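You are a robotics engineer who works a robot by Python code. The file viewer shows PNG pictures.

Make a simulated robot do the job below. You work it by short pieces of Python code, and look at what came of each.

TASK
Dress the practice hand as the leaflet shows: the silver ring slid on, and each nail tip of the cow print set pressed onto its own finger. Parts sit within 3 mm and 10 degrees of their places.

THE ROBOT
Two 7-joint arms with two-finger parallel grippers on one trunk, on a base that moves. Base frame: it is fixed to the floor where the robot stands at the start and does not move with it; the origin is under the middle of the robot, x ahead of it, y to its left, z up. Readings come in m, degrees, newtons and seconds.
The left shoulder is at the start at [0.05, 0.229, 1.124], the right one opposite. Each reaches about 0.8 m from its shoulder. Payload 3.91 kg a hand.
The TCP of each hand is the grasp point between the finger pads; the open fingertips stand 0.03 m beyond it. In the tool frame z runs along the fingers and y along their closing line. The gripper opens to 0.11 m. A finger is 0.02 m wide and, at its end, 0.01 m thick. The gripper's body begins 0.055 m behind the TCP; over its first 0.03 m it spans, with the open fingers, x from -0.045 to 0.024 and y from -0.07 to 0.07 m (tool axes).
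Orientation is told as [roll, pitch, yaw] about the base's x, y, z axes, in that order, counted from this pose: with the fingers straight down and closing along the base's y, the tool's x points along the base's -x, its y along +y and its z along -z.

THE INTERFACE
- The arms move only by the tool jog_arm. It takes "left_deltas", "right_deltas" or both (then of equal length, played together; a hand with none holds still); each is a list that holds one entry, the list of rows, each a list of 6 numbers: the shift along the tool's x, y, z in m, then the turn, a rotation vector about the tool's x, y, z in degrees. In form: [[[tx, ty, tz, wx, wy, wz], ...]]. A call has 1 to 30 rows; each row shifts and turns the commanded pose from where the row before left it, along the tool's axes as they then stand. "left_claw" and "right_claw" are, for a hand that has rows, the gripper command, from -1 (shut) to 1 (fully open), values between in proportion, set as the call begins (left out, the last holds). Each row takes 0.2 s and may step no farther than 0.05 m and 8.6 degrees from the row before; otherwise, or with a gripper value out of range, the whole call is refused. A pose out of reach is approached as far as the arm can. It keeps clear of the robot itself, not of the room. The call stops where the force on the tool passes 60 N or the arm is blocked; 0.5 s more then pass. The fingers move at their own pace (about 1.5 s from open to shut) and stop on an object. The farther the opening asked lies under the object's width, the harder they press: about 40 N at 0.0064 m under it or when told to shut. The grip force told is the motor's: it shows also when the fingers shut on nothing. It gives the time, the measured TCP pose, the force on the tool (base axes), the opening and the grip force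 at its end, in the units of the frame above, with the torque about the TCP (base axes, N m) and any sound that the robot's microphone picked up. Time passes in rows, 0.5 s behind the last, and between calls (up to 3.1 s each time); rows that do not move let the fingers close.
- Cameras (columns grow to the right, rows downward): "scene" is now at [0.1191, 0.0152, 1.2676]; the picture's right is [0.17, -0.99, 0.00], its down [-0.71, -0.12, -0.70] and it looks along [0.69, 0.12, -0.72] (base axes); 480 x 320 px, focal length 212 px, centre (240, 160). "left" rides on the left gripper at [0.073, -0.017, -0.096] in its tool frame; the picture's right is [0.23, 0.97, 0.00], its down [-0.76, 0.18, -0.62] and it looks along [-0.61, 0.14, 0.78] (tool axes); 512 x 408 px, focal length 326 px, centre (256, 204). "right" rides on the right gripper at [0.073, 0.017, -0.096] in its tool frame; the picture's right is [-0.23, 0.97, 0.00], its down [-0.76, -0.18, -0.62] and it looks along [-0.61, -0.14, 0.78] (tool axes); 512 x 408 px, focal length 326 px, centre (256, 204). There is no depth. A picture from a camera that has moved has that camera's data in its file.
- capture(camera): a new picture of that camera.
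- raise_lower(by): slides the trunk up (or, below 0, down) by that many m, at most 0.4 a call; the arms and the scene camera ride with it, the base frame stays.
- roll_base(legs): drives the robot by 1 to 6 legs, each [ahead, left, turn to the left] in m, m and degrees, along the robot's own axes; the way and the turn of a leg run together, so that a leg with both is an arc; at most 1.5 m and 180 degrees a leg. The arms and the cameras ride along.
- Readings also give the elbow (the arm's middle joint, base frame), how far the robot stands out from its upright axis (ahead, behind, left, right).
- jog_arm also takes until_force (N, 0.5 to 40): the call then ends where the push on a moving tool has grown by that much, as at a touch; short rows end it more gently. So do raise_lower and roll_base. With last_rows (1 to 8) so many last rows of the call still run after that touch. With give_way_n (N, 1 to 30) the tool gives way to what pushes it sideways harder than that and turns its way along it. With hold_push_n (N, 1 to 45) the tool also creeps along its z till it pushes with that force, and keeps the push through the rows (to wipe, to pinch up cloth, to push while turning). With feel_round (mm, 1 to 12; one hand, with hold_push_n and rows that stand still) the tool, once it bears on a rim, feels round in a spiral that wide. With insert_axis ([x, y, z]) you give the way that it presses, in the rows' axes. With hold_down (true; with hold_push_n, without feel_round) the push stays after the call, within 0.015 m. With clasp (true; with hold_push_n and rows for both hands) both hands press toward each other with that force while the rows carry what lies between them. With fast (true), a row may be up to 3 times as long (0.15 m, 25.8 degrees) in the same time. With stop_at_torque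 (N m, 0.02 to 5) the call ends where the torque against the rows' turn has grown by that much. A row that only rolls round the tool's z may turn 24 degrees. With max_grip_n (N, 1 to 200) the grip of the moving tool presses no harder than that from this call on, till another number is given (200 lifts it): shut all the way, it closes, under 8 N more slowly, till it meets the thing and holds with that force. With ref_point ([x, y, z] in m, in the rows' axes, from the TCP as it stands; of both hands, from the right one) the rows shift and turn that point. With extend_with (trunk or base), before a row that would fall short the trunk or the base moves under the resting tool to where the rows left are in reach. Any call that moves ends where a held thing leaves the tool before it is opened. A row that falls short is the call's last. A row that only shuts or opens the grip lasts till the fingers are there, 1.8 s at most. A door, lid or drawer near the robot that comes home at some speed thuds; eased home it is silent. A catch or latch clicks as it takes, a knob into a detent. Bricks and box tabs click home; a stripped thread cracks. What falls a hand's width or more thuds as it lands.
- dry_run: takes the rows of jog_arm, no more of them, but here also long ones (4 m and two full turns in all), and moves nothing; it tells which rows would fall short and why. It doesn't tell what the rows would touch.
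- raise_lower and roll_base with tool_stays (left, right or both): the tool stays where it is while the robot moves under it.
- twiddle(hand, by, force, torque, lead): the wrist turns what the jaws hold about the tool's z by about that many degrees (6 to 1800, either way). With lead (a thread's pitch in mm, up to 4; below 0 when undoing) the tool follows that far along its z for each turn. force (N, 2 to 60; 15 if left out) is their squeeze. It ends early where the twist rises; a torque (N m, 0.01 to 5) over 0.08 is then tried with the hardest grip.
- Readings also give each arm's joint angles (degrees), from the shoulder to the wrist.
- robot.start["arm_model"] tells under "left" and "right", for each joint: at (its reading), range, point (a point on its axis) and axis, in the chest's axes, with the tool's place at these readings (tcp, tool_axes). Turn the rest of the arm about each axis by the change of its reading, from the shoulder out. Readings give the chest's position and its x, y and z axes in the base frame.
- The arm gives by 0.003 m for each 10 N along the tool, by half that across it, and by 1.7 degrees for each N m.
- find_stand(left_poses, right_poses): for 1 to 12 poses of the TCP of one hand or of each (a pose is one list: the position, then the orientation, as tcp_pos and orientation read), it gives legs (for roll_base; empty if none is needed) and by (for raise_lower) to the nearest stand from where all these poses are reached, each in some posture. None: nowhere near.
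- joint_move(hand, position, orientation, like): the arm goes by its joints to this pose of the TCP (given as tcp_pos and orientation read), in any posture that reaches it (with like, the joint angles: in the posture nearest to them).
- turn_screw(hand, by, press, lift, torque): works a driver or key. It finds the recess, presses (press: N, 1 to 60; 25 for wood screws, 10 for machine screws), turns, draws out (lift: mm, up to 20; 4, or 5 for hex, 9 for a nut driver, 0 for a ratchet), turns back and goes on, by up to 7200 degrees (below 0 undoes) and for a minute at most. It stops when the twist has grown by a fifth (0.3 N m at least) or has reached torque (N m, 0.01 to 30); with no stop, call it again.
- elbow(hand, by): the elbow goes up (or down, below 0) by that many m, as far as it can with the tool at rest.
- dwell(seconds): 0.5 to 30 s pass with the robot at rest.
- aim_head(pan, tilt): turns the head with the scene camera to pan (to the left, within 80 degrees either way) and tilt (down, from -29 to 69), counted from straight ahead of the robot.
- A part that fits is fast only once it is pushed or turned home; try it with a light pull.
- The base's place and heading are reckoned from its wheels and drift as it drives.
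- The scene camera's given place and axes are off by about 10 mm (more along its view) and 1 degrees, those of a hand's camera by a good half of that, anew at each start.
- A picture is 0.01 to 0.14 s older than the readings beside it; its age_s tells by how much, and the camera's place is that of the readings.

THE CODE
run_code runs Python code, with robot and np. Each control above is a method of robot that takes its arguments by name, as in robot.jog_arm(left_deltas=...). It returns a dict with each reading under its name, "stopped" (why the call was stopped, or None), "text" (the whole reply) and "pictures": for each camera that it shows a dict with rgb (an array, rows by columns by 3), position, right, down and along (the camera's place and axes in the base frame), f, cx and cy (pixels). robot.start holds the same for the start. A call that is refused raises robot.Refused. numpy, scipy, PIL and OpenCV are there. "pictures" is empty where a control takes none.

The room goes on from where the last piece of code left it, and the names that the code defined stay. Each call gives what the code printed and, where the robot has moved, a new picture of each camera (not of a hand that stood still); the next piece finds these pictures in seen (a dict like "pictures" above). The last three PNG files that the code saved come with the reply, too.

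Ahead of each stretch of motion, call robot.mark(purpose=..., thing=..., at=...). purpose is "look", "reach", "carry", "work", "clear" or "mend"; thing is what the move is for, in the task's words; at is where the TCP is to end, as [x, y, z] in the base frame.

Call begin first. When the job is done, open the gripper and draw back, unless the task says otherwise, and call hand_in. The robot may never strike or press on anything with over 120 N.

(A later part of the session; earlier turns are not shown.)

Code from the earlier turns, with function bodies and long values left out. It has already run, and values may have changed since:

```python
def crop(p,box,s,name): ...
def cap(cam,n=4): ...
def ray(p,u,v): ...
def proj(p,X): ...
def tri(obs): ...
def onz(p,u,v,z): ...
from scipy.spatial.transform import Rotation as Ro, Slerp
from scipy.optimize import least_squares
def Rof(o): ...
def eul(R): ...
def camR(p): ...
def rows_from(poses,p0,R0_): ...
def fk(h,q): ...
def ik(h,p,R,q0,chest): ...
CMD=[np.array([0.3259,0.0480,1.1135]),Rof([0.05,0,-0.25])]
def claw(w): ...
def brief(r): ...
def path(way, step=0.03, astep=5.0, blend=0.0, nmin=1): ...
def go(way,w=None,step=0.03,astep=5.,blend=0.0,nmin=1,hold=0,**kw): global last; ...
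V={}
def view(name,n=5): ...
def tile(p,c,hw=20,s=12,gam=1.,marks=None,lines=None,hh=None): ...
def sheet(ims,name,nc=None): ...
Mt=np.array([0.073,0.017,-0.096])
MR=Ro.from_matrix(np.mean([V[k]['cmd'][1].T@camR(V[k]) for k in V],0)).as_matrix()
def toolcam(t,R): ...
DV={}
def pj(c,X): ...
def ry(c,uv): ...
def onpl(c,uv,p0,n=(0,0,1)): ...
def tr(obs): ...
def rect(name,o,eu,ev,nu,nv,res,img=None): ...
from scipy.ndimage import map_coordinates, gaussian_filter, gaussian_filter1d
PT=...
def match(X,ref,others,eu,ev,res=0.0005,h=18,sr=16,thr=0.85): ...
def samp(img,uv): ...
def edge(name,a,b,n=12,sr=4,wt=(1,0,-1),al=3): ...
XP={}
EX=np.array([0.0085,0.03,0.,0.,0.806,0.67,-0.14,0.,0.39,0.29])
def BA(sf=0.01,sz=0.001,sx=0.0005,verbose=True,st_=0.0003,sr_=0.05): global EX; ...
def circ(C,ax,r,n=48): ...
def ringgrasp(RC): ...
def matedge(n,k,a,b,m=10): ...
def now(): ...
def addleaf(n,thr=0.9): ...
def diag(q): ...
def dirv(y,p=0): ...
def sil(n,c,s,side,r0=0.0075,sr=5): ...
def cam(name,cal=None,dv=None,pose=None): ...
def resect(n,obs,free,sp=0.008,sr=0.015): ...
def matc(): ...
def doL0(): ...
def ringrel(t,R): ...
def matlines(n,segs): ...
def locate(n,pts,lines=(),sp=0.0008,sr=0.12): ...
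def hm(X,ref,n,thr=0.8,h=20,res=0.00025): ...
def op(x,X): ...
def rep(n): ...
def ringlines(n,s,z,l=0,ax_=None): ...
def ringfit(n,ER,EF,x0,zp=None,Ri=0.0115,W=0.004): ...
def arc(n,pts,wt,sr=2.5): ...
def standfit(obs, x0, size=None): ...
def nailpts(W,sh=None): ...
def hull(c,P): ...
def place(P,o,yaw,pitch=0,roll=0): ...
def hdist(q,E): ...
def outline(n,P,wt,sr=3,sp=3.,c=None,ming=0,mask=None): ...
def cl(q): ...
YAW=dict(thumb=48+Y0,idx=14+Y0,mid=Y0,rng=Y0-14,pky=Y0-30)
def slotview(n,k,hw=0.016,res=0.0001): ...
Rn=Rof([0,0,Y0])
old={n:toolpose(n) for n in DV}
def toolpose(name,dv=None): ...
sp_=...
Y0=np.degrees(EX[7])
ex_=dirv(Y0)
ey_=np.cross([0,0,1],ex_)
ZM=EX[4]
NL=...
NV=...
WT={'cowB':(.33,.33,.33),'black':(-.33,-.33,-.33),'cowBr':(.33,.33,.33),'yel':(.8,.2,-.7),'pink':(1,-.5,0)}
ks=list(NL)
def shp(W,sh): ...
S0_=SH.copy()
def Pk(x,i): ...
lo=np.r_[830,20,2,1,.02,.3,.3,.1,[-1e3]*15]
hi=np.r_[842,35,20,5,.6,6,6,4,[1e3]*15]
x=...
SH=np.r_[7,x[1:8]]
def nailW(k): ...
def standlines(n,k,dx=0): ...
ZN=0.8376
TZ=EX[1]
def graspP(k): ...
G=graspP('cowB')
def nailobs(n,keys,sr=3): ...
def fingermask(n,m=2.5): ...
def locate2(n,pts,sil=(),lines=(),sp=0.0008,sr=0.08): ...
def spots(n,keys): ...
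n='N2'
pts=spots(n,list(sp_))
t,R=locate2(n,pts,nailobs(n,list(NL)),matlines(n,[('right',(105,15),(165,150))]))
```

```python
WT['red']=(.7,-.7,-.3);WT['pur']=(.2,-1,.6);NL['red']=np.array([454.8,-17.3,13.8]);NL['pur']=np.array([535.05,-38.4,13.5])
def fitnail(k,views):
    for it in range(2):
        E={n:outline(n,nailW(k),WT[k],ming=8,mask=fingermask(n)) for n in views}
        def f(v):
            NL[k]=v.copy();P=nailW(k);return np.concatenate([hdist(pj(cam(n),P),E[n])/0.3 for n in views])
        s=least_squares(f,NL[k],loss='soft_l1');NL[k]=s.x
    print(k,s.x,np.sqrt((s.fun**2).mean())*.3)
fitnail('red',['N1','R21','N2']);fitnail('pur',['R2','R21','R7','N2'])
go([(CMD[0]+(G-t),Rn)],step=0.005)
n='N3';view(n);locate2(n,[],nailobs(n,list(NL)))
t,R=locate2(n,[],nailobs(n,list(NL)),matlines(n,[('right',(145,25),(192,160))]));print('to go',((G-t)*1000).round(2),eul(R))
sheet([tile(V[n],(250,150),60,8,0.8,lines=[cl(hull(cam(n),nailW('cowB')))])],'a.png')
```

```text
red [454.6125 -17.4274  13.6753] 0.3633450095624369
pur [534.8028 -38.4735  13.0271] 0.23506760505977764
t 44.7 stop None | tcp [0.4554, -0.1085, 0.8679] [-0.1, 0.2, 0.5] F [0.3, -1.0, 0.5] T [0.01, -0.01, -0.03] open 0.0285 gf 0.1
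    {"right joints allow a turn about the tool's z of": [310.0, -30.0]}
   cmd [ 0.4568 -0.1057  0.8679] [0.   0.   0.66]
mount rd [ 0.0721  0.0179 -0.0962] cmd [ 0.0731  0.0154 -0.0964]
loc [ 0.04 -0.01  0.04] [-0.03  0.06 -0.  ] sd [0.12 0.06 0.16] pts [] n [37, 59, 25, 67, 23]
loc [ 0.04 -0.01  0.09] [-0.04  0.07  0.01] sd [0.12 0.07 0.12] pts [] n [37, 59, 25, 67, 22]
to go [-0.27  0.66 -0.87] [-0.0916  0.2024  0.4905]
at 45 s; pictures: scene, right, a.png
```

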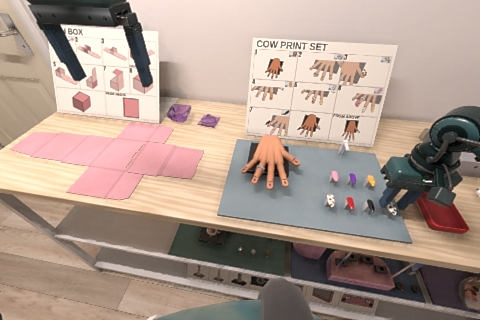

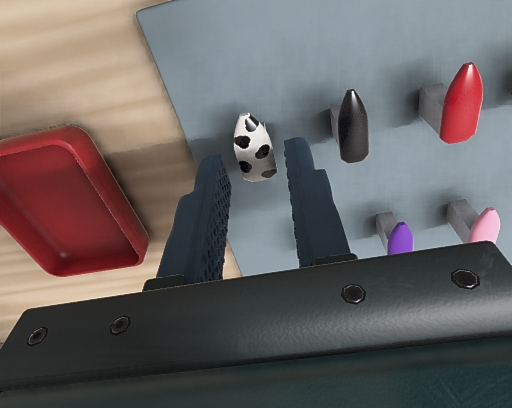

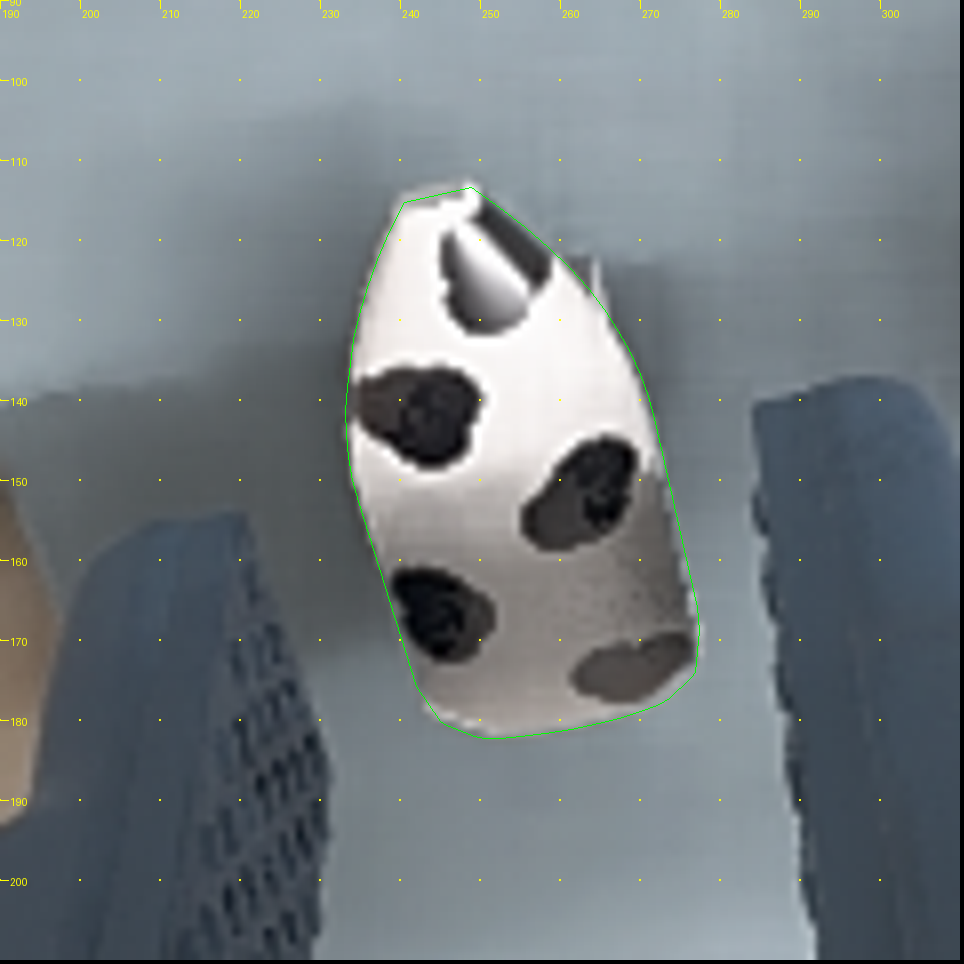

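```python
go([(CMD[0]+(G-t)*[0,1.2,1.1],Rn)])
def locN(n,skip=()):
    view(n);ks_=[k for k in NL if k not in skip];locate2(n,[],nailobs(n,ks_));return locate2(n,[],nailobs(n,ks_))
t,R=locN('N4');print('to go',((G-t)*1000).round(2),eul(R))
if abs(G-t)[2]<0.0006 and abs(G-t)[1]<0.0008:
    last=robot.jog_arm(right_deltas=[[[0.]*6]],right_claw=-1,max_grip_n=20);brief(last)
    n='N5';t,R=locN(n,['cowB']);print('to go',((G-t)*1000).round(2),eul(R))
    sheet([tile(V[n],(250,150),60,8,0.8,lines=[cl(hull(cam(n),nailW('cowB')))])],'a.png')
```

```text
t 45.2 stop None | tcp [0.458, -0.1068, 0.8673] [-0.1, 0.2, 0.5] F [-0.1, 0.7, 0.5] T [-0.03, 0.02, 0.03] open 0.0285 gf 0.0
    {"right joints allow a turn about the tool's z of": [310.0, -30.0]}
   cmd [ 0.4568 -0.1049  0.867 ] [0.   0.   0.66]
mount rd [ 0.0725  0.016  -0.0955] cmd [ 0.0709  0.0144 -0.096 ]
loc [-0.91  0.43 -0.2 ] [0.01 0.03 0.02] sd [0.11 0.06 0.16] pts [] n [39, 60, 23, 68, 25]
loc [-1.29  0.46 -0.08] [-0.    0.03 -0.  ] sd [0.11 0.06 0.16] pts [] n [38, 59, 23, 68, 22]
to go [-1.28 -0.55  0.29] [-0.0769  0.2082  0.5112]
t 46.2 stop None | tcp [0.4579, -0.107, 0.8672] [-0.2, 0.2, 0.5] F [0.3, -2.2, 0.3] T [-0.05, -0.02, 0.01] open 0.0161 gf 18.4
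    {'left_mean force': [0.24, 0.09, -0.07], 'right_mean force': [-0.08, -0.35, -0.1], "right joints allow a turn about the tool's z of": [310.0, -30.0]}
mount rd [ 0.0746  0.0173 -0.095 ] cmd [ 0.0731  0.0157 -0.0954]
loc [-0.15 -0.   -0.06] [0.   0.06 0.04] sd [0.15 0.08 0.22] pts [] n [59, 25, 68, 22]
loc [-0.18 -0.01 -0.05] [0.01 0.06 0.05] sd [0.15 0.08 0.22] pts [] n [59, 24, 68, 22]
to go [-1.26 -0.32  0.54] [-0.2086  0.1988  0.4317]
at 46 s; pictures: scene, right, a.png
```

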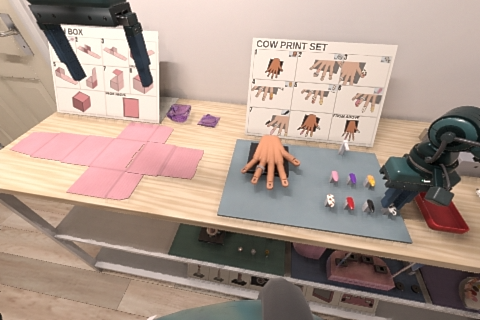

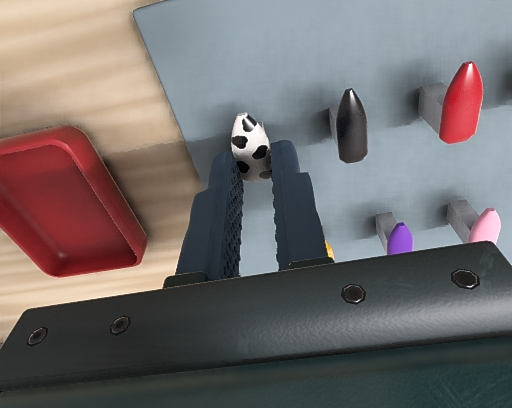

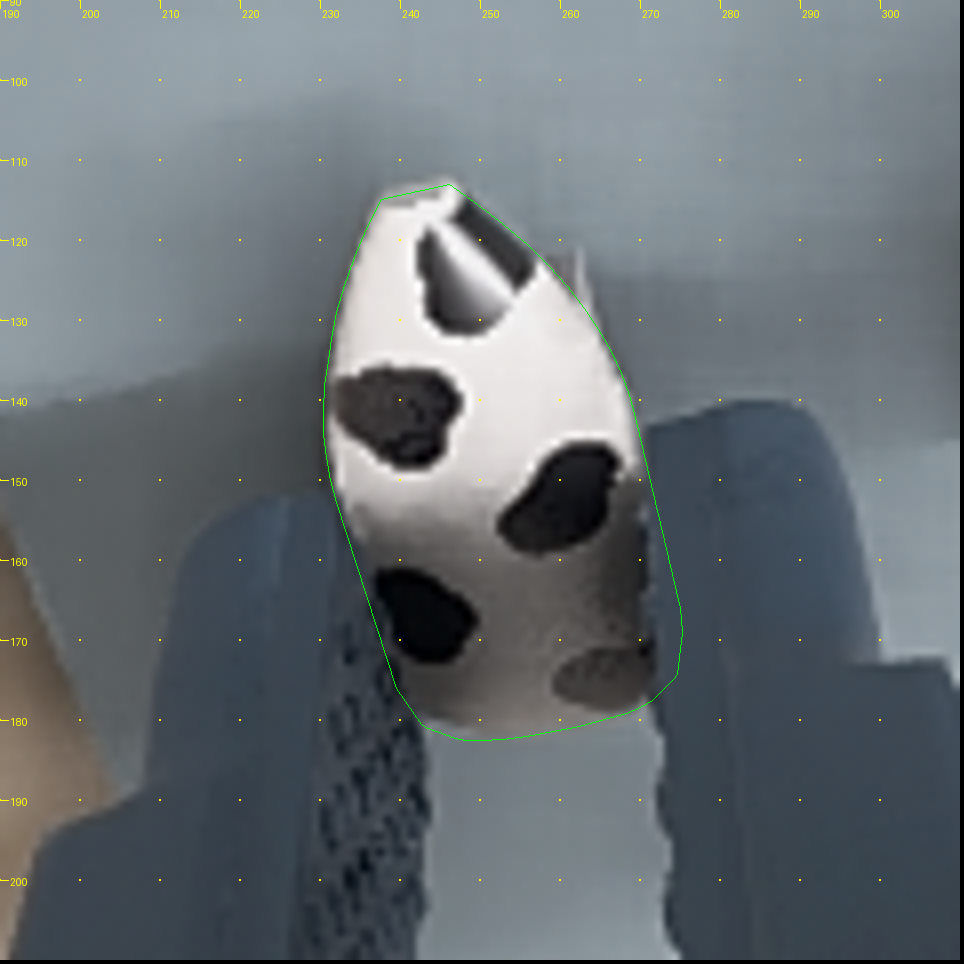

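```python
def setheld(k,n):
    global HP,HR,HK,HN
    t,R=toolpose(n);HK=k;HN=n;HP=R.T@(np.r_[NL[k][:2]/1000,ZN]-t);HR=R.T@Ro.from_euler('z',Y0,degrees=True).as_matrix();print('peg in tool',HP*1000)
setheld('cowB','N5')
def heldP(): return nailpts(NL[HK][2],shp(NL[HK][2],SH))@HR.T+HP
c0=CMD[0].copy()
robot.mark(purpose='carry',thing='black cow print nail tip',at=(c0+[0,0,0.055]).tolist())
ps=[(c0+[0,0,d/1000],Rn) for d in (1,3,6,11,20,33,45,52,55)]
last=robot.jog_arm(right_deltas=[rows_from(ps,*CMD)]);brief(last);CMD[0]=ps[-1][0]
n='N6';t,R=locN(n,['cowB'])
sheet([tile(V[n],(250,135),60,8,0.8,lines=[cl(hull(cam('tool'),heldP()))],marks=[pj(cam(n),np.r_[NL['cowB'][:2]/1000,ZN])])],'a.png')
```

```text
peg in tool [ 1.1654 -0.2005 29.1385]
t 48.3 stop None | tcp [0.4552, -0.107, 0.9222] [-0.1, 0.2, 0.6] F [-0.5, -1.0, -0.5] T [0.02, 0.01, 0.02] open 0.0161 gf 17.7
    {"right joints allow a turn about the tool's z of": [310.0, -30.0]}
mount rd [ 0.0726  0.0196 -0.0974] cmd [ 0.0739  0.0178 -0.0978]
loc [ 0.66 -0.5  -0.74] [-0.03 -0.02 -0.05] sd [0.2  0.14 0.3 ] pts [] n [47, 24, 37, 52, 34]
loc [ 0.96 -0.38 -1.21] [-0.07 -0.07 -0.02] sd [0.22 0.16 0.35] pts [] n [48, 34, 37, 53, 34]
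at 48 s; pictures: scene, right, a.png
```

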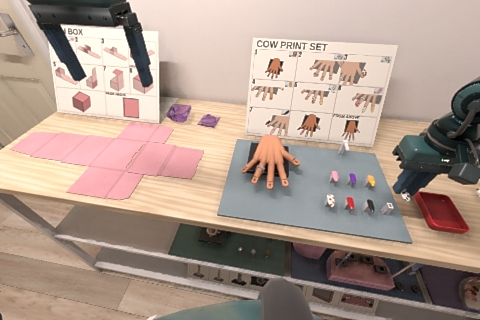

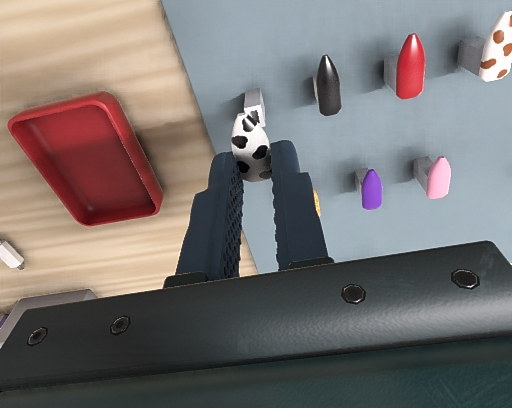

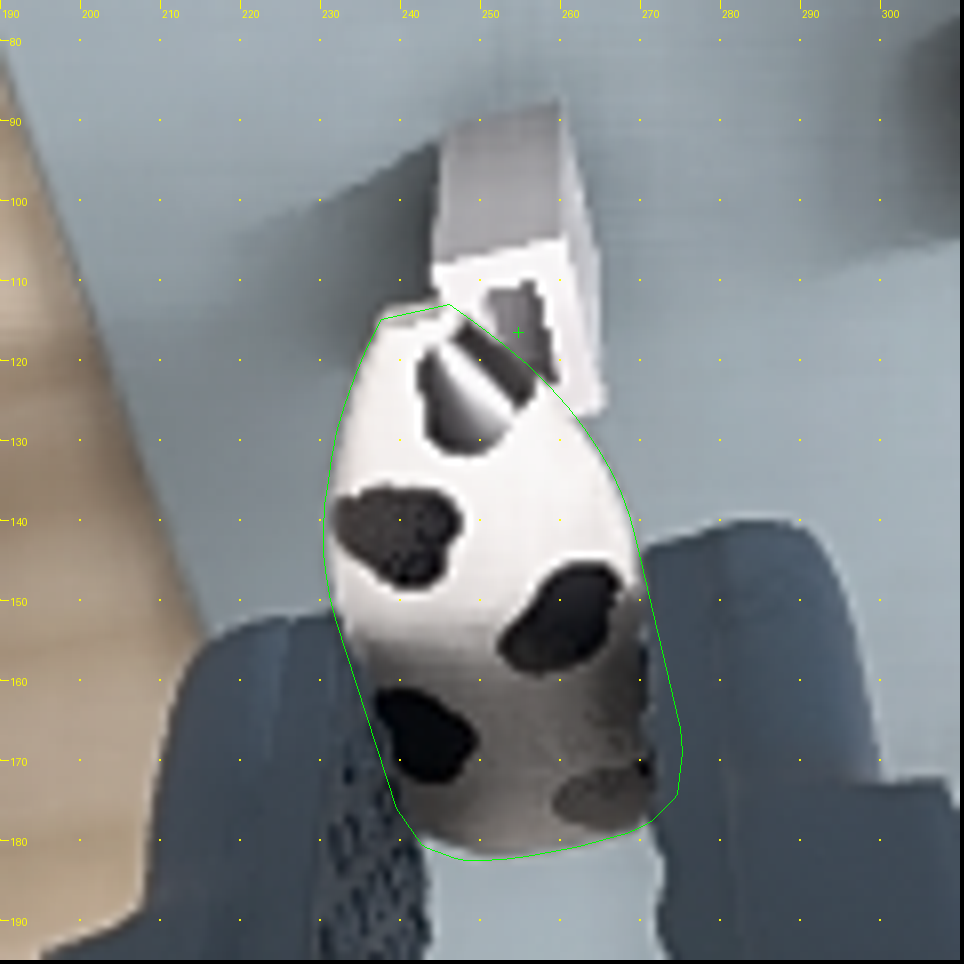

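```python
robot.mark(purpose='carry',thing='black cow print nail tip',at=[0.511,-0.046,0.922])
last=robot.roll_base(legs=[[0,-0.04,12]]);brief(last);print(last['robot x, y, heading'],last['stands out'])
p=view('N7');t,R=toolpose('N7');CMD[0],CMD[1]=t.copy(),R.copy();print(t,eul(R))
Rt_=Rof([0,0,YAW['thumb']])
print(robot.dry_run(right_deltas=[rows_from([(XP['thumb']+[0,0,0.06],Rt_),(XP['thumb']+[0,0,0.025],Rof([0,0,YAW['thumb']+2]))],*CMD)])['text'])
n='N7'
sheet([tile(V[n],(256,150),256,3,hh=150,lines=[cl(hull(cam(n),nailW(k))) for k in NL if k!='cowB'],marks=[pj(cam(n),XP['thumb'])])],'a.png')
```

```text
t 49.6 stop None | tcp [0.511, -0.0408, 0.9221] [-0.1, 0.2, 12.8] F [0.6, 0.6, 0.3] T [0.02, 0.03, -0.01] open 0.0161 gf 17.6
[0.0034, 0.1428, 12.1] [0.506, 0.295, 0.523, 0.547]
mount rd [ 0.0728  0.0164 -0.0963] cmd [ 0.0194  0.0644 -0.0966]
[ 0.5113 -0.041   0.9223] [-0.0852  0.1509 12.8078]
every row is in reach
at 50 s; pictures: scene, right, left, a.png
```

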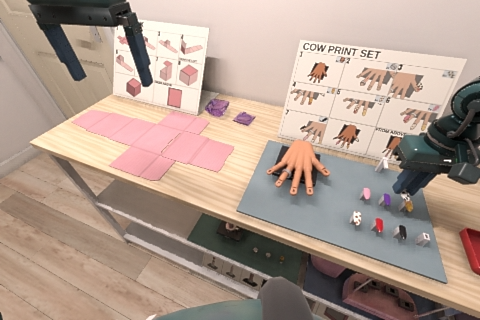

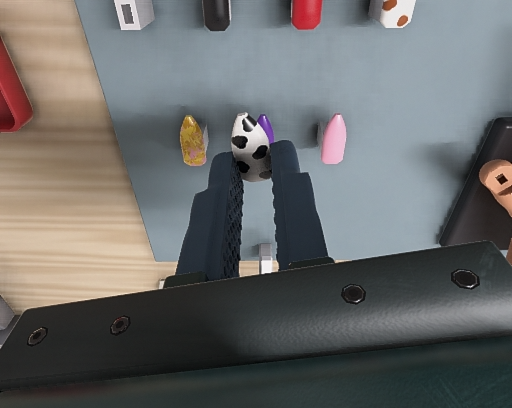

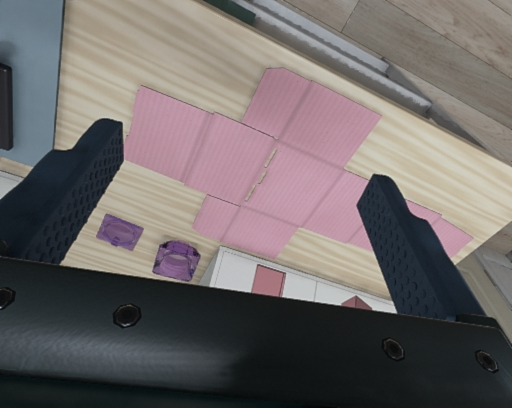

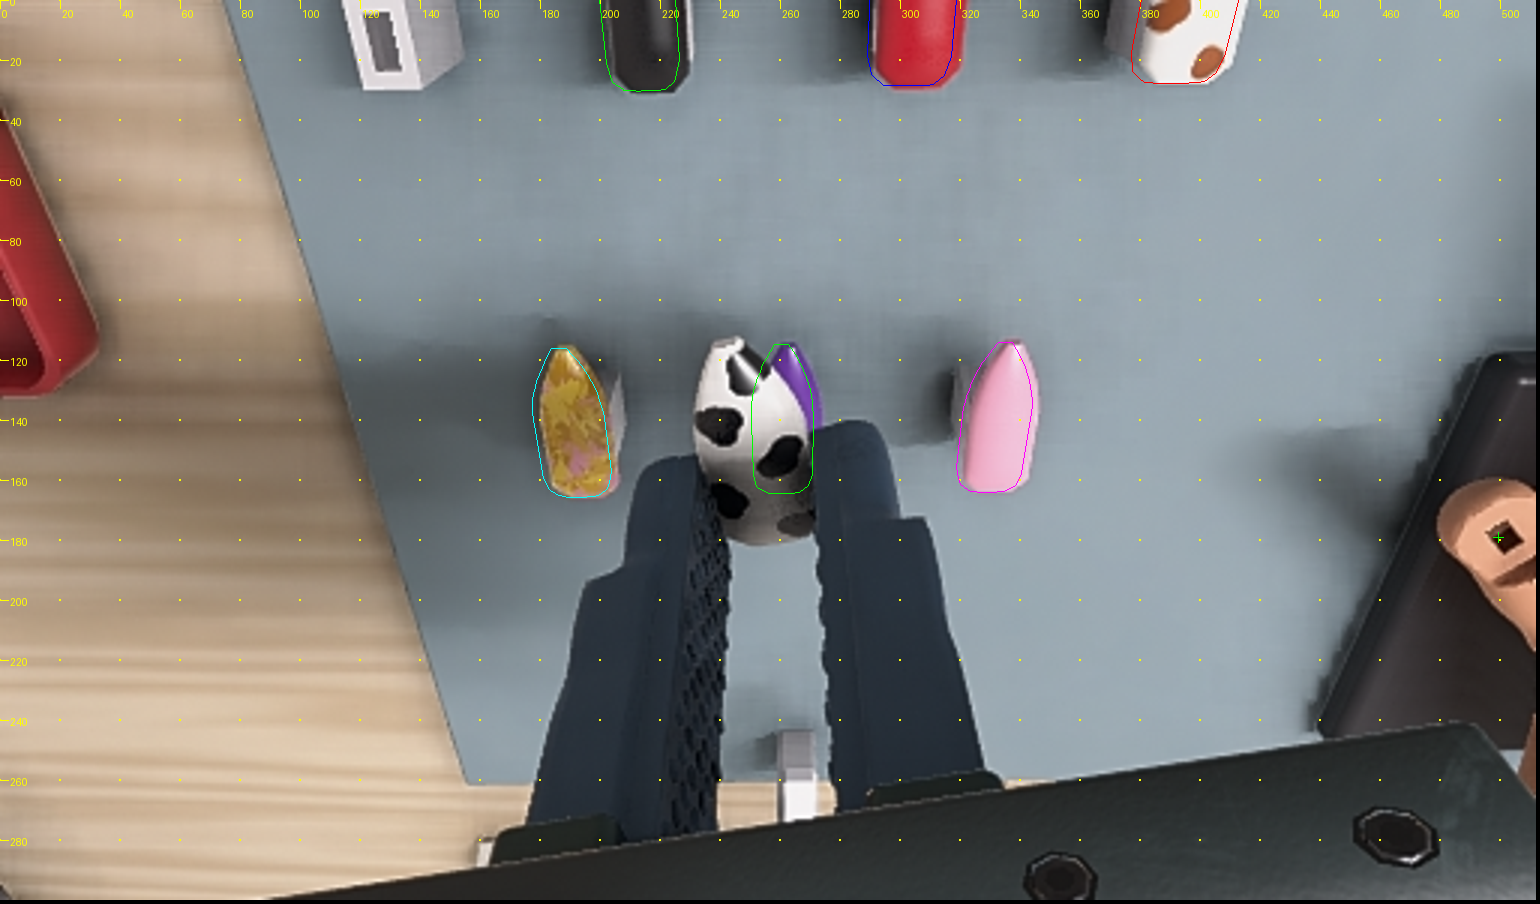

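```python
GONE=['cowB']
def rest(): return [k for k in NL if k not in GONE]
def fullloc(n,pts=(),lines=(),**kw):
    for it in range(2): t,R=locate2(n,list(pts),nailobs(n,rest()),lines() if lines else (),**kw)
    return t,R
_fm=fingermask
def fingermask(n,m=2.5):
    g=_fm(n,m)
    if not V[n].get('held',False): return g
    h=pj(cam('tool'),heldP());return lambda p: g(p) and hdist(h,np.array([p]))[0]>m
n='N7';V[n]['held']=True
pts=hm(XP['thumb'],'R21',n,h=24,thr=0.7)+spots(n,['sY','sR3']);locate2(n,pts,sp=0.003,sr=0.2)
t,R=fullloc(n,pts,lambda:matlines(n,[('right',(78,10),(153,252)),('far',(160,261),(175,261))]),sp=0.003,sr=0.2)
WO=DV[n][:3]*[1,1,0];WY=Ro.from_rotvec(DV[n][3:]*[0,0,1]).as_matrix();WC=t.copy()
CMD[0],CMD[1]=t.copy(),R.copy()
_view=view
def view(name,n=5,held=False):
    p=cap('right',n);p.update(tcp=np.array(last['right_tcp_pos']),ori=np.array(last['right_orientation']),cmd=(CMD[0].copy(),CMD[1].copy()),open=last['right_opening'],held=held);V[name]=p
    t,R=toolpose(name,np.zeros(6));p['base']=(WY@(t-WC)+WC+WO,WY@R);return p
def placeT(f,back=0,up=0):
    R=Ro.from_euler('z',YAW[f],degrees=True).as_matrix()@HR.T
    return XP[f]-back*dirv(YAW[f])+[0,0,up]-R@HP,R
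e,Re=placeT('thumb',0.025,0.013);print(e,eul(Re))
robot.mark(purpose='carry',thing='black cow print nail tip',at=e.tolist())
go([(placeT('thumb',0.05,0.028)[0],Rof([0,0,42])),(e,Re)],step=0.022,astep=5.5,blend=1.2)
n='T1';view(n,held=True)
sheet([tile(V[n],(256,150),256,3,hh=150,lines=[cl(hull(cam(n),nailW(k))) for k in ['pink']],marks=[pj(cam(n),XP[k]) for k in YAW])],'a.png')
```

```text
loc [-0.   -2.05 -0.12] [ 0.28 -0.07  0.13] sd [0.35 0.3  0.3 ] pts [ 0.2 -0.  -0.  -0.1 -0.1  0.1] n []
loc [-0.26 -1.84 -0.09] [ 0.16 -0.12  0.  ] sd [0.15 0.15 0.15] pts [ 0.5  0.   0.1  0.2 -0.3  0.2] n [24, 23, 42, 42, 24, 13]
loc [-0.26 -1.85 -0.11] [ 0.17 -0.12  0.01] sd [0.15 0.15 0.15] pts [ 0.6  0.   0.1  0.2 -0.3  0.3] n [25, 23, 42, 42, 24, 13]
[0.5283 0.0925 0.8991] [-0.2086  0.1988 48.4673]
t 51.6 stop None | tcp [0.5289, 0.0932, 0.8972] [-0.2, 0.2, 48.4] F [-0.1, -0.5, -0.4] T [-0.02, -0.03, -0.01] open 0.0161 gf 18.3
    {"right joints allow a turn about the tool's z of": [340.0, -10.0]}
   cmd [0.5283 0.0925 0.8991] [-0.21  0.2  48.47]
at 52 s; pictures: scene, right, a.png
```

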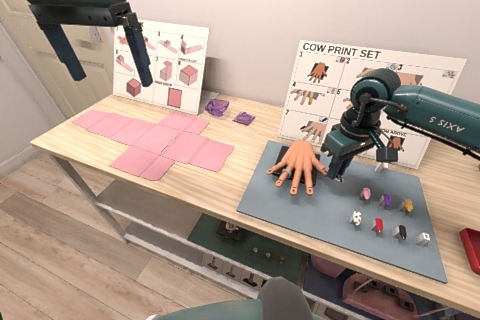

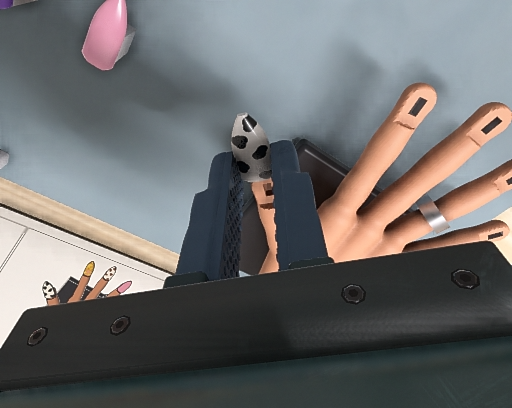

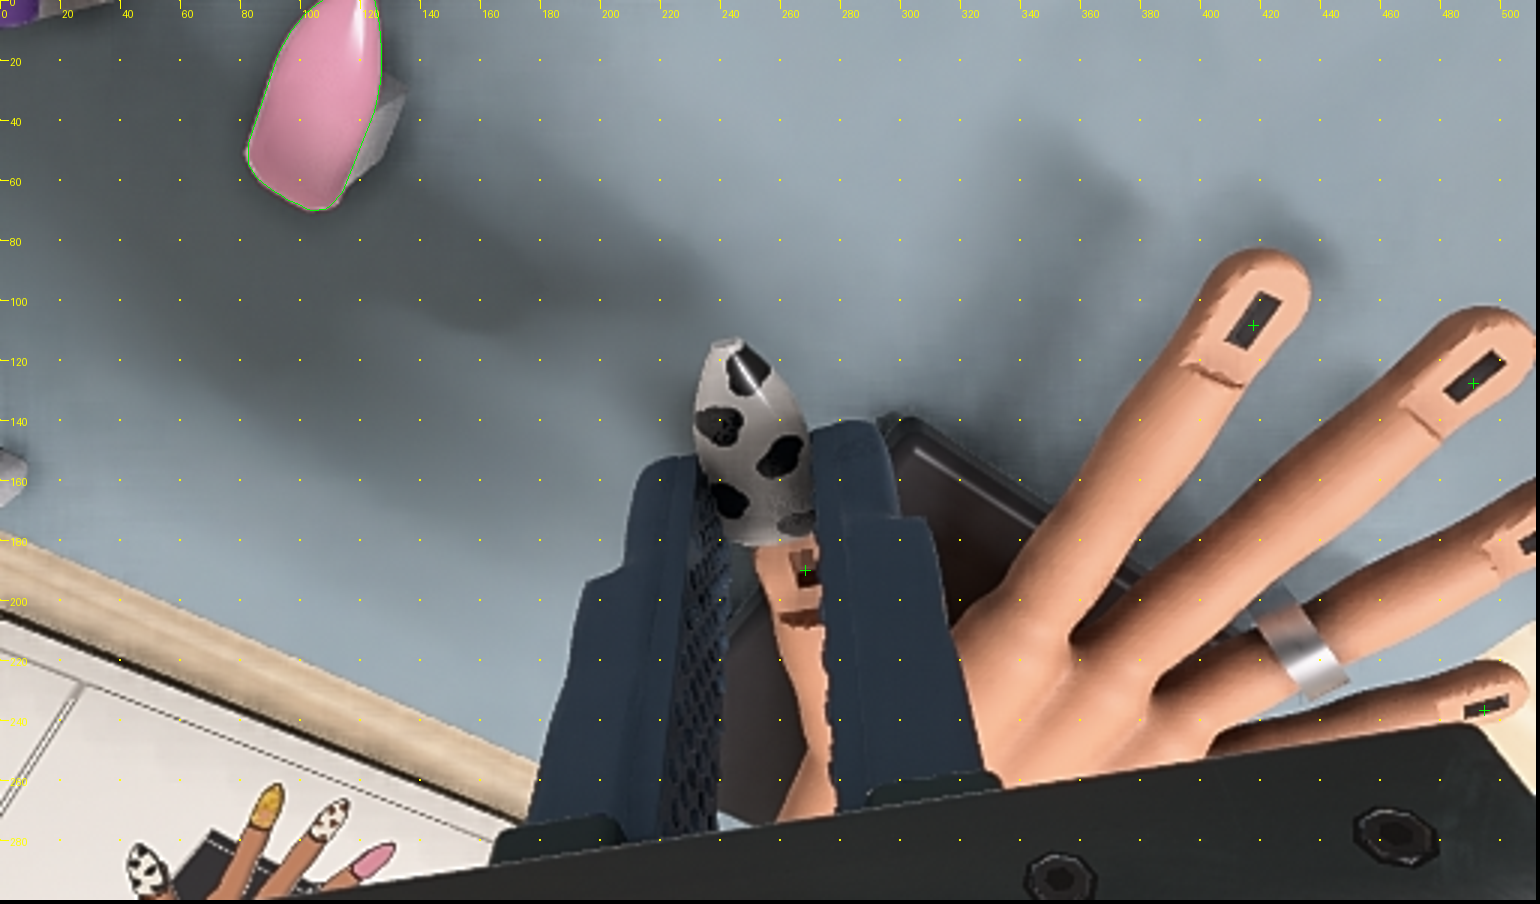

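```python
DONE=[]
def slotP(f): return place(np.array([[a*.00415,b*.00215,0] for a,b in [(-1,-1),(-1,1),(1,1),(1,-1)]]),XP[f],YAW[f])
def slotobs(n,sr=2.5):
    out=[];c=cam(n);mk=fingermask(n,1.5);ss=np.arange(-sr,sr+.01,.1)
    for f in YAW:
        if f in DONE: continue
        P=slotP(f);q=pj(c,P);E=[]
        for i in range(4):
            a,b=q[i],q[(i+1)%4];T=(b-a)/np.linalg.norm(b-a);N=np.array([T[1],-T[0]]);N*=np.sign(N@(a-q.mean(0)))
            for u in ([.35,.5,.65] if i%2==0 else [.25,.42,.58,.75]):
                p=a+u*(b-a)
                if not(4<p[0]<508 and p[1]>4 and mk(p)): continue
                g=gaussian_filter1d(samp(V[n]['rgb'],p+ss[:,None,None]*N+np.array([-.5,0,.5])[None,:,None]*T).mean(1)[:,0],6,order=1);j=g.argmax()
                if 2<j<len(ss)-3 and g[j]>0.8: E.append(p+ss[j]*N)
        if len(E)>3: out.append((P,np.array(E*3)))
    return out
def locH(n,lines=None,pts=()):
    for it in range(3):
        so=slotobs(n,3.5 if it==0 else 2.5);t,R=locate2(n,list(pts),so+[(P,E[::3]) for P,E in nailobs(n,rest())],matlines(n,lines) if lines else ())
    print([hdist(pj(cam(n),P),E[:len(E)//3]).round(1) for P,E in so]);return t,R
def pegrel(f,t,R):
    d=t+R@HP-XP[f];a=dirv(YAW[f]);o=np.array([d@a,d@np.cross([0,0,1],a),d[2]])*1000
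    print('peg-slot along,lat,up',o.round(2),'ang',Ro.from_matrix(Ro.from_euler('z',-YAW[f],degrees=True).as_matrix()@R@HR).as_euler('xyz',degrees=True).round(2));return d
n='T1';t,R=locH(n,[('far',(6,180),(170,251))]);d=pegrel('thumb',t,R)
sheet([tile(V[n],pj(cam(n),XP[f]),20,12,lines=[cl(pj(cam(n),slotP(f)))]) for f in ['thumb','idx','mid']]+[tile(V[n],(432,213),24,10,lines=ringlines(n,42.9,-1.55))],'a.png',4)
```

```text
loc [0.22 0.12 0.23] [ 0.02  0.05 -0.28] sd [0.11 0.1  0.1 ] pts [] n [27, 42, 42, 18, 18]
loc [0.24 0.1  0.22] [ 0.03  0.06 -0.26] sd [0.11 0.1  0.09] pts [] n [27, 42, 42, 24, 18]
loc [0.23 0.11 0.23] [ 0.03  0.05 -0.27] sd [0.11 0.1  0.1 ] pts [] n [27, 42, 42, 24, 18]
[array([-0.4, -0.1,  0.1,  0.3,  0.2,  0.3,  0.3,  0.6,  0.7]), array([ 0.1,  0. ,  0. ,  0.3,  0.2,  0. ,  0. ,  0.3,  0.1,  0.2, -0. , -0. , -0. , -0.1]), array([ 0.4,  0.4,  0.5, -0.2, -0.1, -0.3, -0.2, -0.4, -0.3, -0.4,  0.1,  0.1,  0.1,  0.1]), array([-0.2, -0.3, -0.4,  0.2,  0.1, -0.2, -0.1, -0. ])]
peg-slot along,lat,up [-25.11  -1.25  12.03] ang [ 0.04  0.06 -0.38]
at 52 s; pictures: a.png
```

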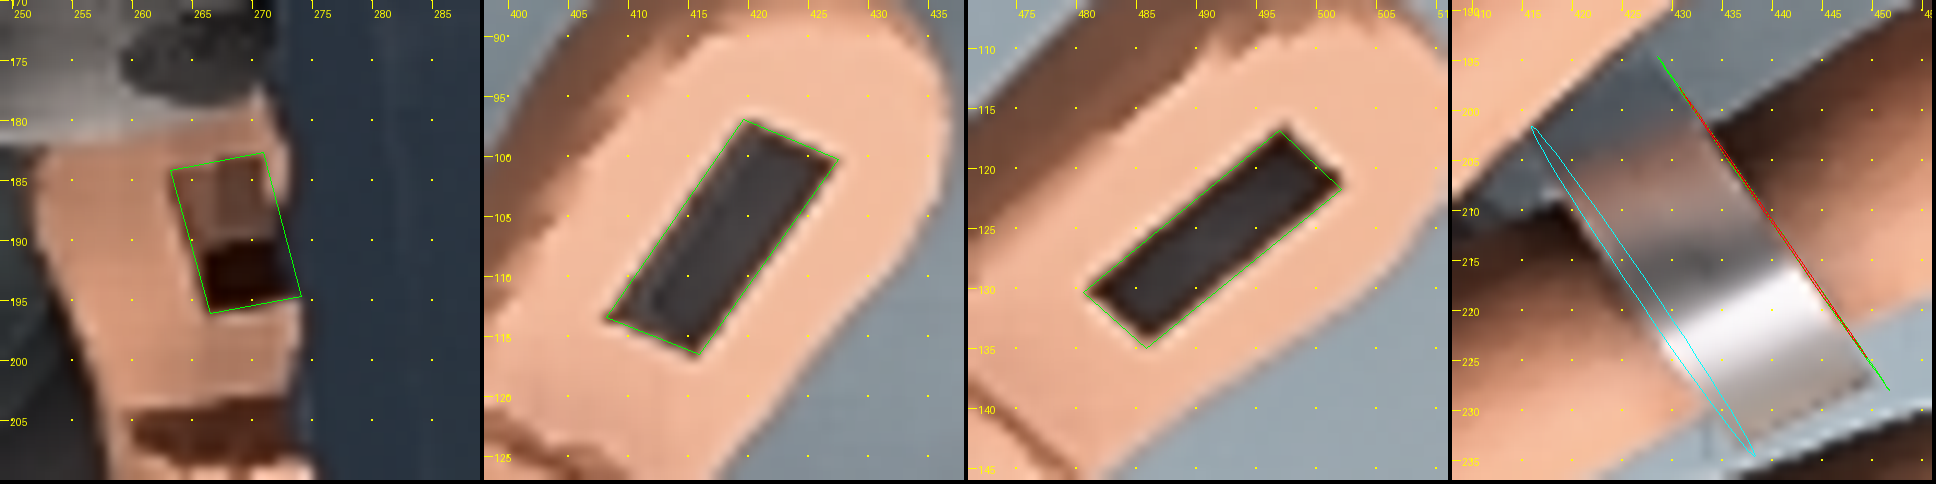

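```python
def aim(f,t,R,up,gain=1.):
    # commanded pose that puts the peg over the slot, from the measured pose
    e,Re=placeT(f,0,up);return CMD[0]+(e-t)*gain,Re@R.T@CMD[1]
e,Re=aim('thumb',t,R,0.0065)
robot.mark(purpose='carry',thing='black cow print nail tip',at=e.tolist())
go([(e+[0,0,0.003]-0.008*dirv(YAW['thumb']),Re),(e,Re)],step=0.008,blend=0.7)
n='T2';view(n,held=True);t,R=locH(n,[('far',(6,165),(170,240))]);d=pegrel('thumb',t,R)
```

```text
t 52.9 stop None | tcp [0.544, 0.1134, 0.892] [-0.2, 0.4, 48.8] F [-0.5, 0.3, -0.4] T [-0.02, 0.0, 0.05] open 0.0161 gf 17.7
    {"right joints allow a turn about the tool's z of": [340.0, 0.0]}
   cmd [0.5439 0.1122 0.8936] [-0.25  0.14 48.85]
loc [ 0.56 -0.74  0.03] [ 0.13 -0.   -0.2 ] sd [0.09 0.14 0.16] pts [] n [42, 27, 27, 4]
loc [ 0.57 -0.7  -0.01] [ 0.1   0.   -0.21] sd [0.1  0.14 0.16] pts [] n [42, 21, 27, 4]
loc [ 0.56 -0.72 -0.  ] [ 0.11 -0.   -0.21] sd [0.1  0.14 0.16] pts [] n [42, 21, 27, 4]
[array([ 0. , -0.1, -0.1,  0.3,  0.3,  0.2,  0.1,  0.2,  0.1,  0.1,  0.1,  0.1, -0. , -0. ]), array([-0.2, -0.4, -0.4, -0.4,  0.2,  0.2, -0. ]), array([-0.2, -0.1, -0.1,  0.3,  0.3,  0.2, -0. , -0.1, -0.1])]
peg-slot along,lat,up [0.46 0.18 6.39] ang [0.1  0.11 0.12]
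at 53 s; pictures: scene, right
```

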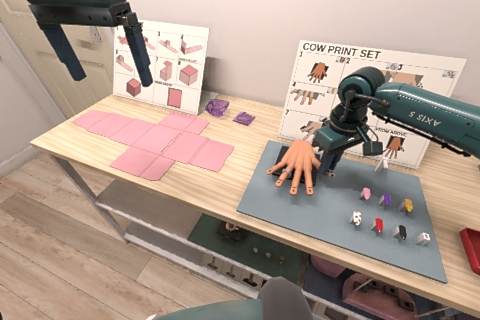

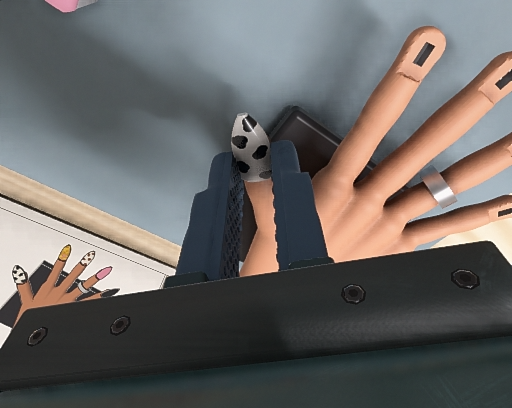

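```python
def lower(f,t,R,to=-0.0005,uf=5):
    global last
    e,Re=aim(f,t,R,to);c0=CMD[0].copy();off=t-c0;H=c0[2]-e[2];m=max(2,int(np.ceil(H/0.0012)))
    ps=[(np.r_[e[:2],c0[2]-H*(i+(0.5 if i==0 else 1))/m],Re) for i in range(m)]
    last=robot.jog_arm(right_deltas=[rows_from(ps,*CMD)],until_force=uf);brief(last);CMD[0],CMD[1]=e,Re;return off
robot.mark(purpose='work',thing='black cow print nail tip',at=placeT('thumb')[0].tolist())
off=lower('thumb',t,R)
n='T3';view(n,held=True);t,R=locH(n,[('far',(6,170),(170,243))]);d=pegrel('thumb',t,R)
if last['stopped']: CMD[0]=np.r_[CMD[0][:2],t[2]-off[2]]
sheet([tile(V[n],(250,165),60,8,0.8,lines=[cl(hull(cam('tool'),heldP()))])],'a.png')
```

```text
t 54.7 stop stopped in row 6 (right hand): the force on the tool changed by as much as was asked; the commanded pose now lies on the row's line, as far along as the tool got | tcp [0.5443, 0.1132, 0.8887] [-0.6, 0.3, 48.7] F [1.4, -2.1, 0.6] T [-0.08, -0.04, -0.01] open 0.0161 gf 17.5
    {"right joints allow a turn about the tool's z of": [340.0, 0.0], 'stopped in row 6 (right hand)': "the force on the tool changed by as much as was asked; the commanded pose now lies on the row's line, as far along as the tool got"}
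loc [ 0.87 -0.14  0.24] [ 0.1   0.02 -0.12] sd [0.09 0.15 0.16] pts [] n [42, 15, 5]
loc [ 1.02  0.03 -0.08] [ 0.   -0.01 -0.22] sd [0.09 0.17 0.18] pts [] n [42, 12, 5]
loc [ 1.03  0.02 -0.07] [-0.   -0.02 -0.22] sd [0.09 0.17 0.18] pts [] n [42, 12, 5]
[array([ 0.1, -0. ,  0.1,  0.2,  0.1,  0.1, -0. ,  0.2,  0. ,  0.1,  0.2,  0.1,  0. ,  0. ]), array([-0.2, -0.2, -0.1,  0.2])]
peg-slot along,lat,up [ 0.36 -0.47  2.87] ang [-0.46  0.08 -0.05]
at 55 s; pictures: scene, right, a.png
```

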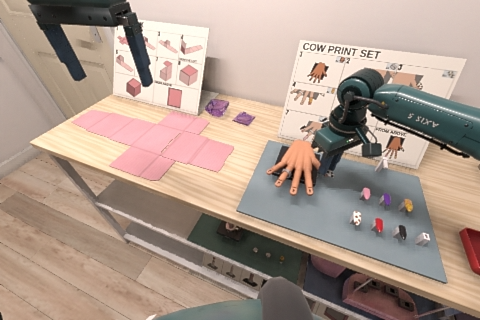

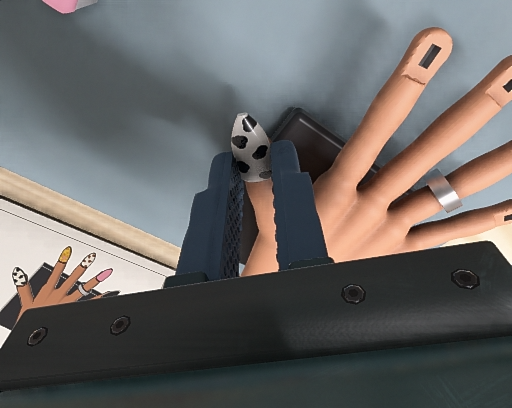

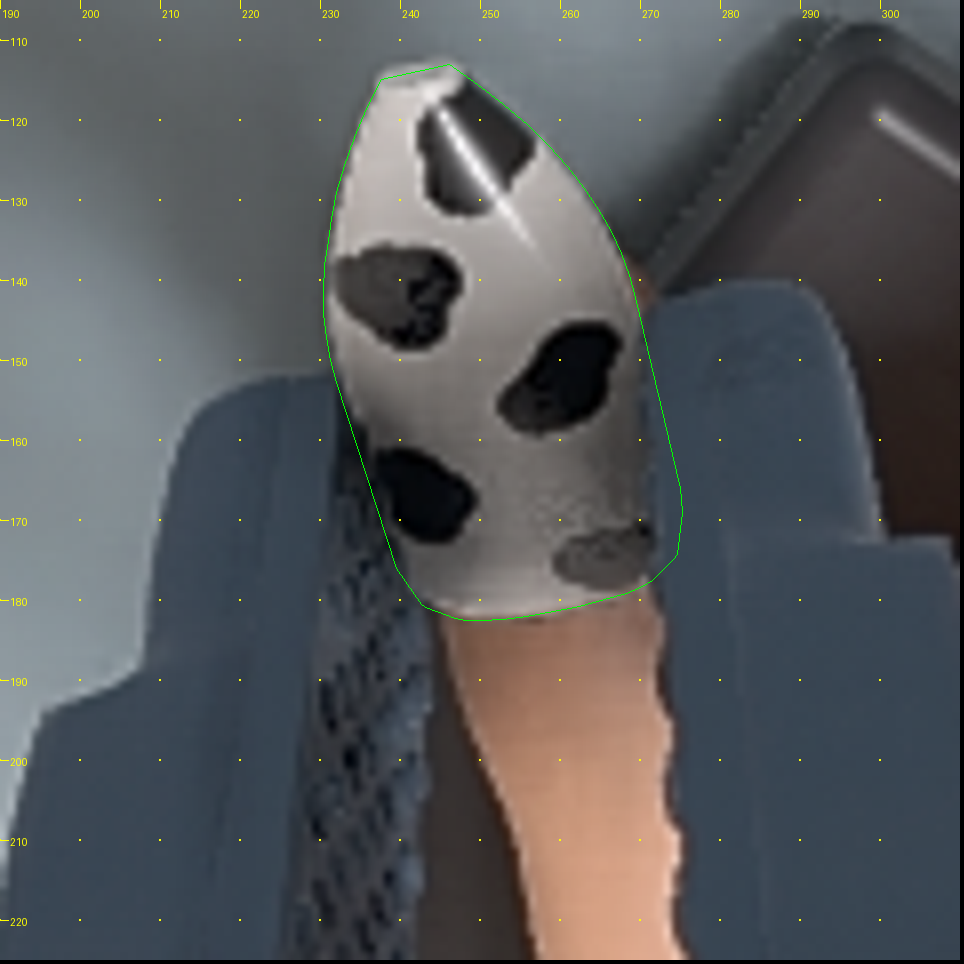

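```python
def frame(f): a=dirv(YAW[f]);return np.array([a,np.cross([0,0,1],a),[0,0,1]])
def status(n,f,lines=None):
    global t,R
    print('F(along,lat,up)',(frame(f)@np.array(last.get('right_mean force',last['right_contact_force']))).round(1),'T',(frame(f)@np.array(last['right_ft_torque'])).round(2))
    view(n,held=True);t,R=locH(n,lines);pegrel(f,t,R)
    sheet([tile(V[n],(250,165),60,6,0.8,lines=[cl(hull(cam('tool'),heldP()))])],'a.png')
Fr=frame('thumb');e=CMD[0]-0.0008*Fr[1]-[0,0,0.007]
robot.mark(purpose='work',thing='black cow print nail tip',at=placeT('thumb')[0].tolist())
go([(CMD[0]-0.0008*Fr[1]-[0,0,0.001],CMD[1]),(e,CMD[1])],step=0.0018,hold=3)
status('T4','thumb',[('far',(6,170),(170,243))])
```

```text
t 56.4 stop None | tcp [0.5442, 0.1131, 0.8884] [-0.5, 0.0, 48.8] F [-0.9, -3.2, 12.9] T [-0.04, -0.03, 0.06] open 0.0161 gf 17.7
    {'left_mean force': [-0.3, 0.05, -0.06], 'right_mean force': [-1.38, -3.77, 12.88], "right joints allow a turn about the tool's z of": [340.0, 0.0]}
   cmd [0.5442 0.1112 0.8831] [-0.35  0.03 48.73]
F(along,lat,up) [-3.7 -1.5 12.9] T [-0.05  0.01  0.06]
loc [ 0.75 -0.01  0.59] [ 0.1  -0.02 -0.18] sd [0.08 0.15 0.16] pts [] n [42, 12, 12, 5]
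loc [0.94 0.01 0.51] [ 0.14 -0.01 -0.19] sd [0.09 0.16 0.16] pts [] n [42, 12, 15, 4]
loc [0.94 0.01 0.51] [ 0.13 -0.01 -0.18] sd [0.09 0.16 0.17] pts [] n [42, 12, 15, 4]
[array([0. , 0. , 0. , 0.2, 0.1, 0.2, 0.1, 0.2, 0.2, 0.1, 0.1, 0.1, 0.1, 0.1]), array([-0.5, -0.5, -0.5, -0.2]), array([-0.3,  0.3,  0.3,  0.3,  0. ])]
peg-slot along,lat,up [ 0.39 -0.51  2.73] ang [-0.24 -0.34  0.18]
at 56 s; pictures: scene, a.png
```

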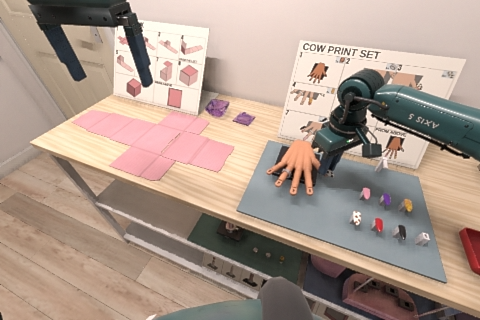

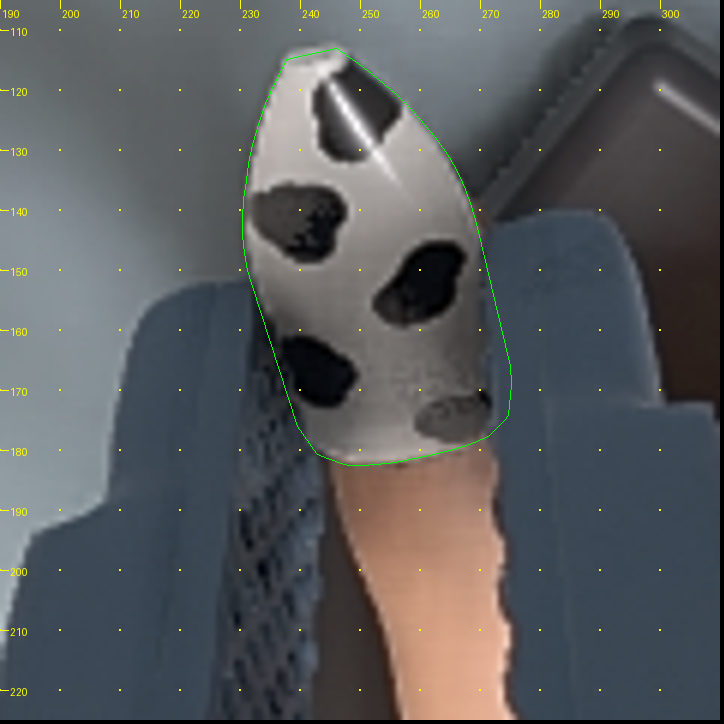

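```python
e=CMD[0]+[0,0,0.0066]-0.002*Fr[0]
robot.mark(purpose='mend',thing='black cow print nail tip',at=e.tolist())
go([(CMD[0]+[0,0,0.0066],CMD[1]),(e,CMD[1])],step=0.0025,hold=3)
status('T5','thumb',[('far',(6,170),(170,243))])
S=cap('scene',8);crop(S,(315,150,355,190),20,'b.png')
```

```text
t 58.1 stop None | tcp [0.5436, 0.1114, 0.8907] [-0.8, 0.0, 48.6] F [4.2, 0.2, 0.4] T [0.0, -0.09, 0.0] open 0.0161 gf 17.7
    {'left_mean force': [-0.18, -0.04, 0.01], 'right_mean force': [3.87, 0.37, -0.23], "right joints allow a turn about the tool's z of": [340.0, 0.0]}
   cmd [0.5429 0.1097 0.8897] [-0.35  0.03 48.73]
F(along,lat,up) [ 2.8 -2.7 -0.2] T [-0.07 -0.06  0.  ]
loc [ 0.73  0.06 -0.86] [ 0.12  0.07 -0.14] sd [0.1  0.16 0.18] pts [] n [42, 15, 15, 5]
loc [ 0.77  0.1  -0.99] [ 0.15  0.03 -0.17] sd [0.09 0.19 0.2 ] pts [] n [42, 12, 12, 5]
loc [ 0.71  0.19 -1.13] [ 0.01  0.01 -0.24] sd [0.09 0.2  0.22] pts [] n [42, 12, 5]
[array([ 0.2,  0.1, -0. ,  0.1,  0.1,  0.1,  0. ,  0.2, -0. ,  0.2,  0.1,  0.2,  0. ,  0. ]), array([-0.1, -0.1, -0.1,  0.3])]
peg-slot along,lat,up [-0.46 -0.52  2.91] ang [-0.53 -0.26 -0.06]
at 58 s; pictures: scene, a.png, b.png
```

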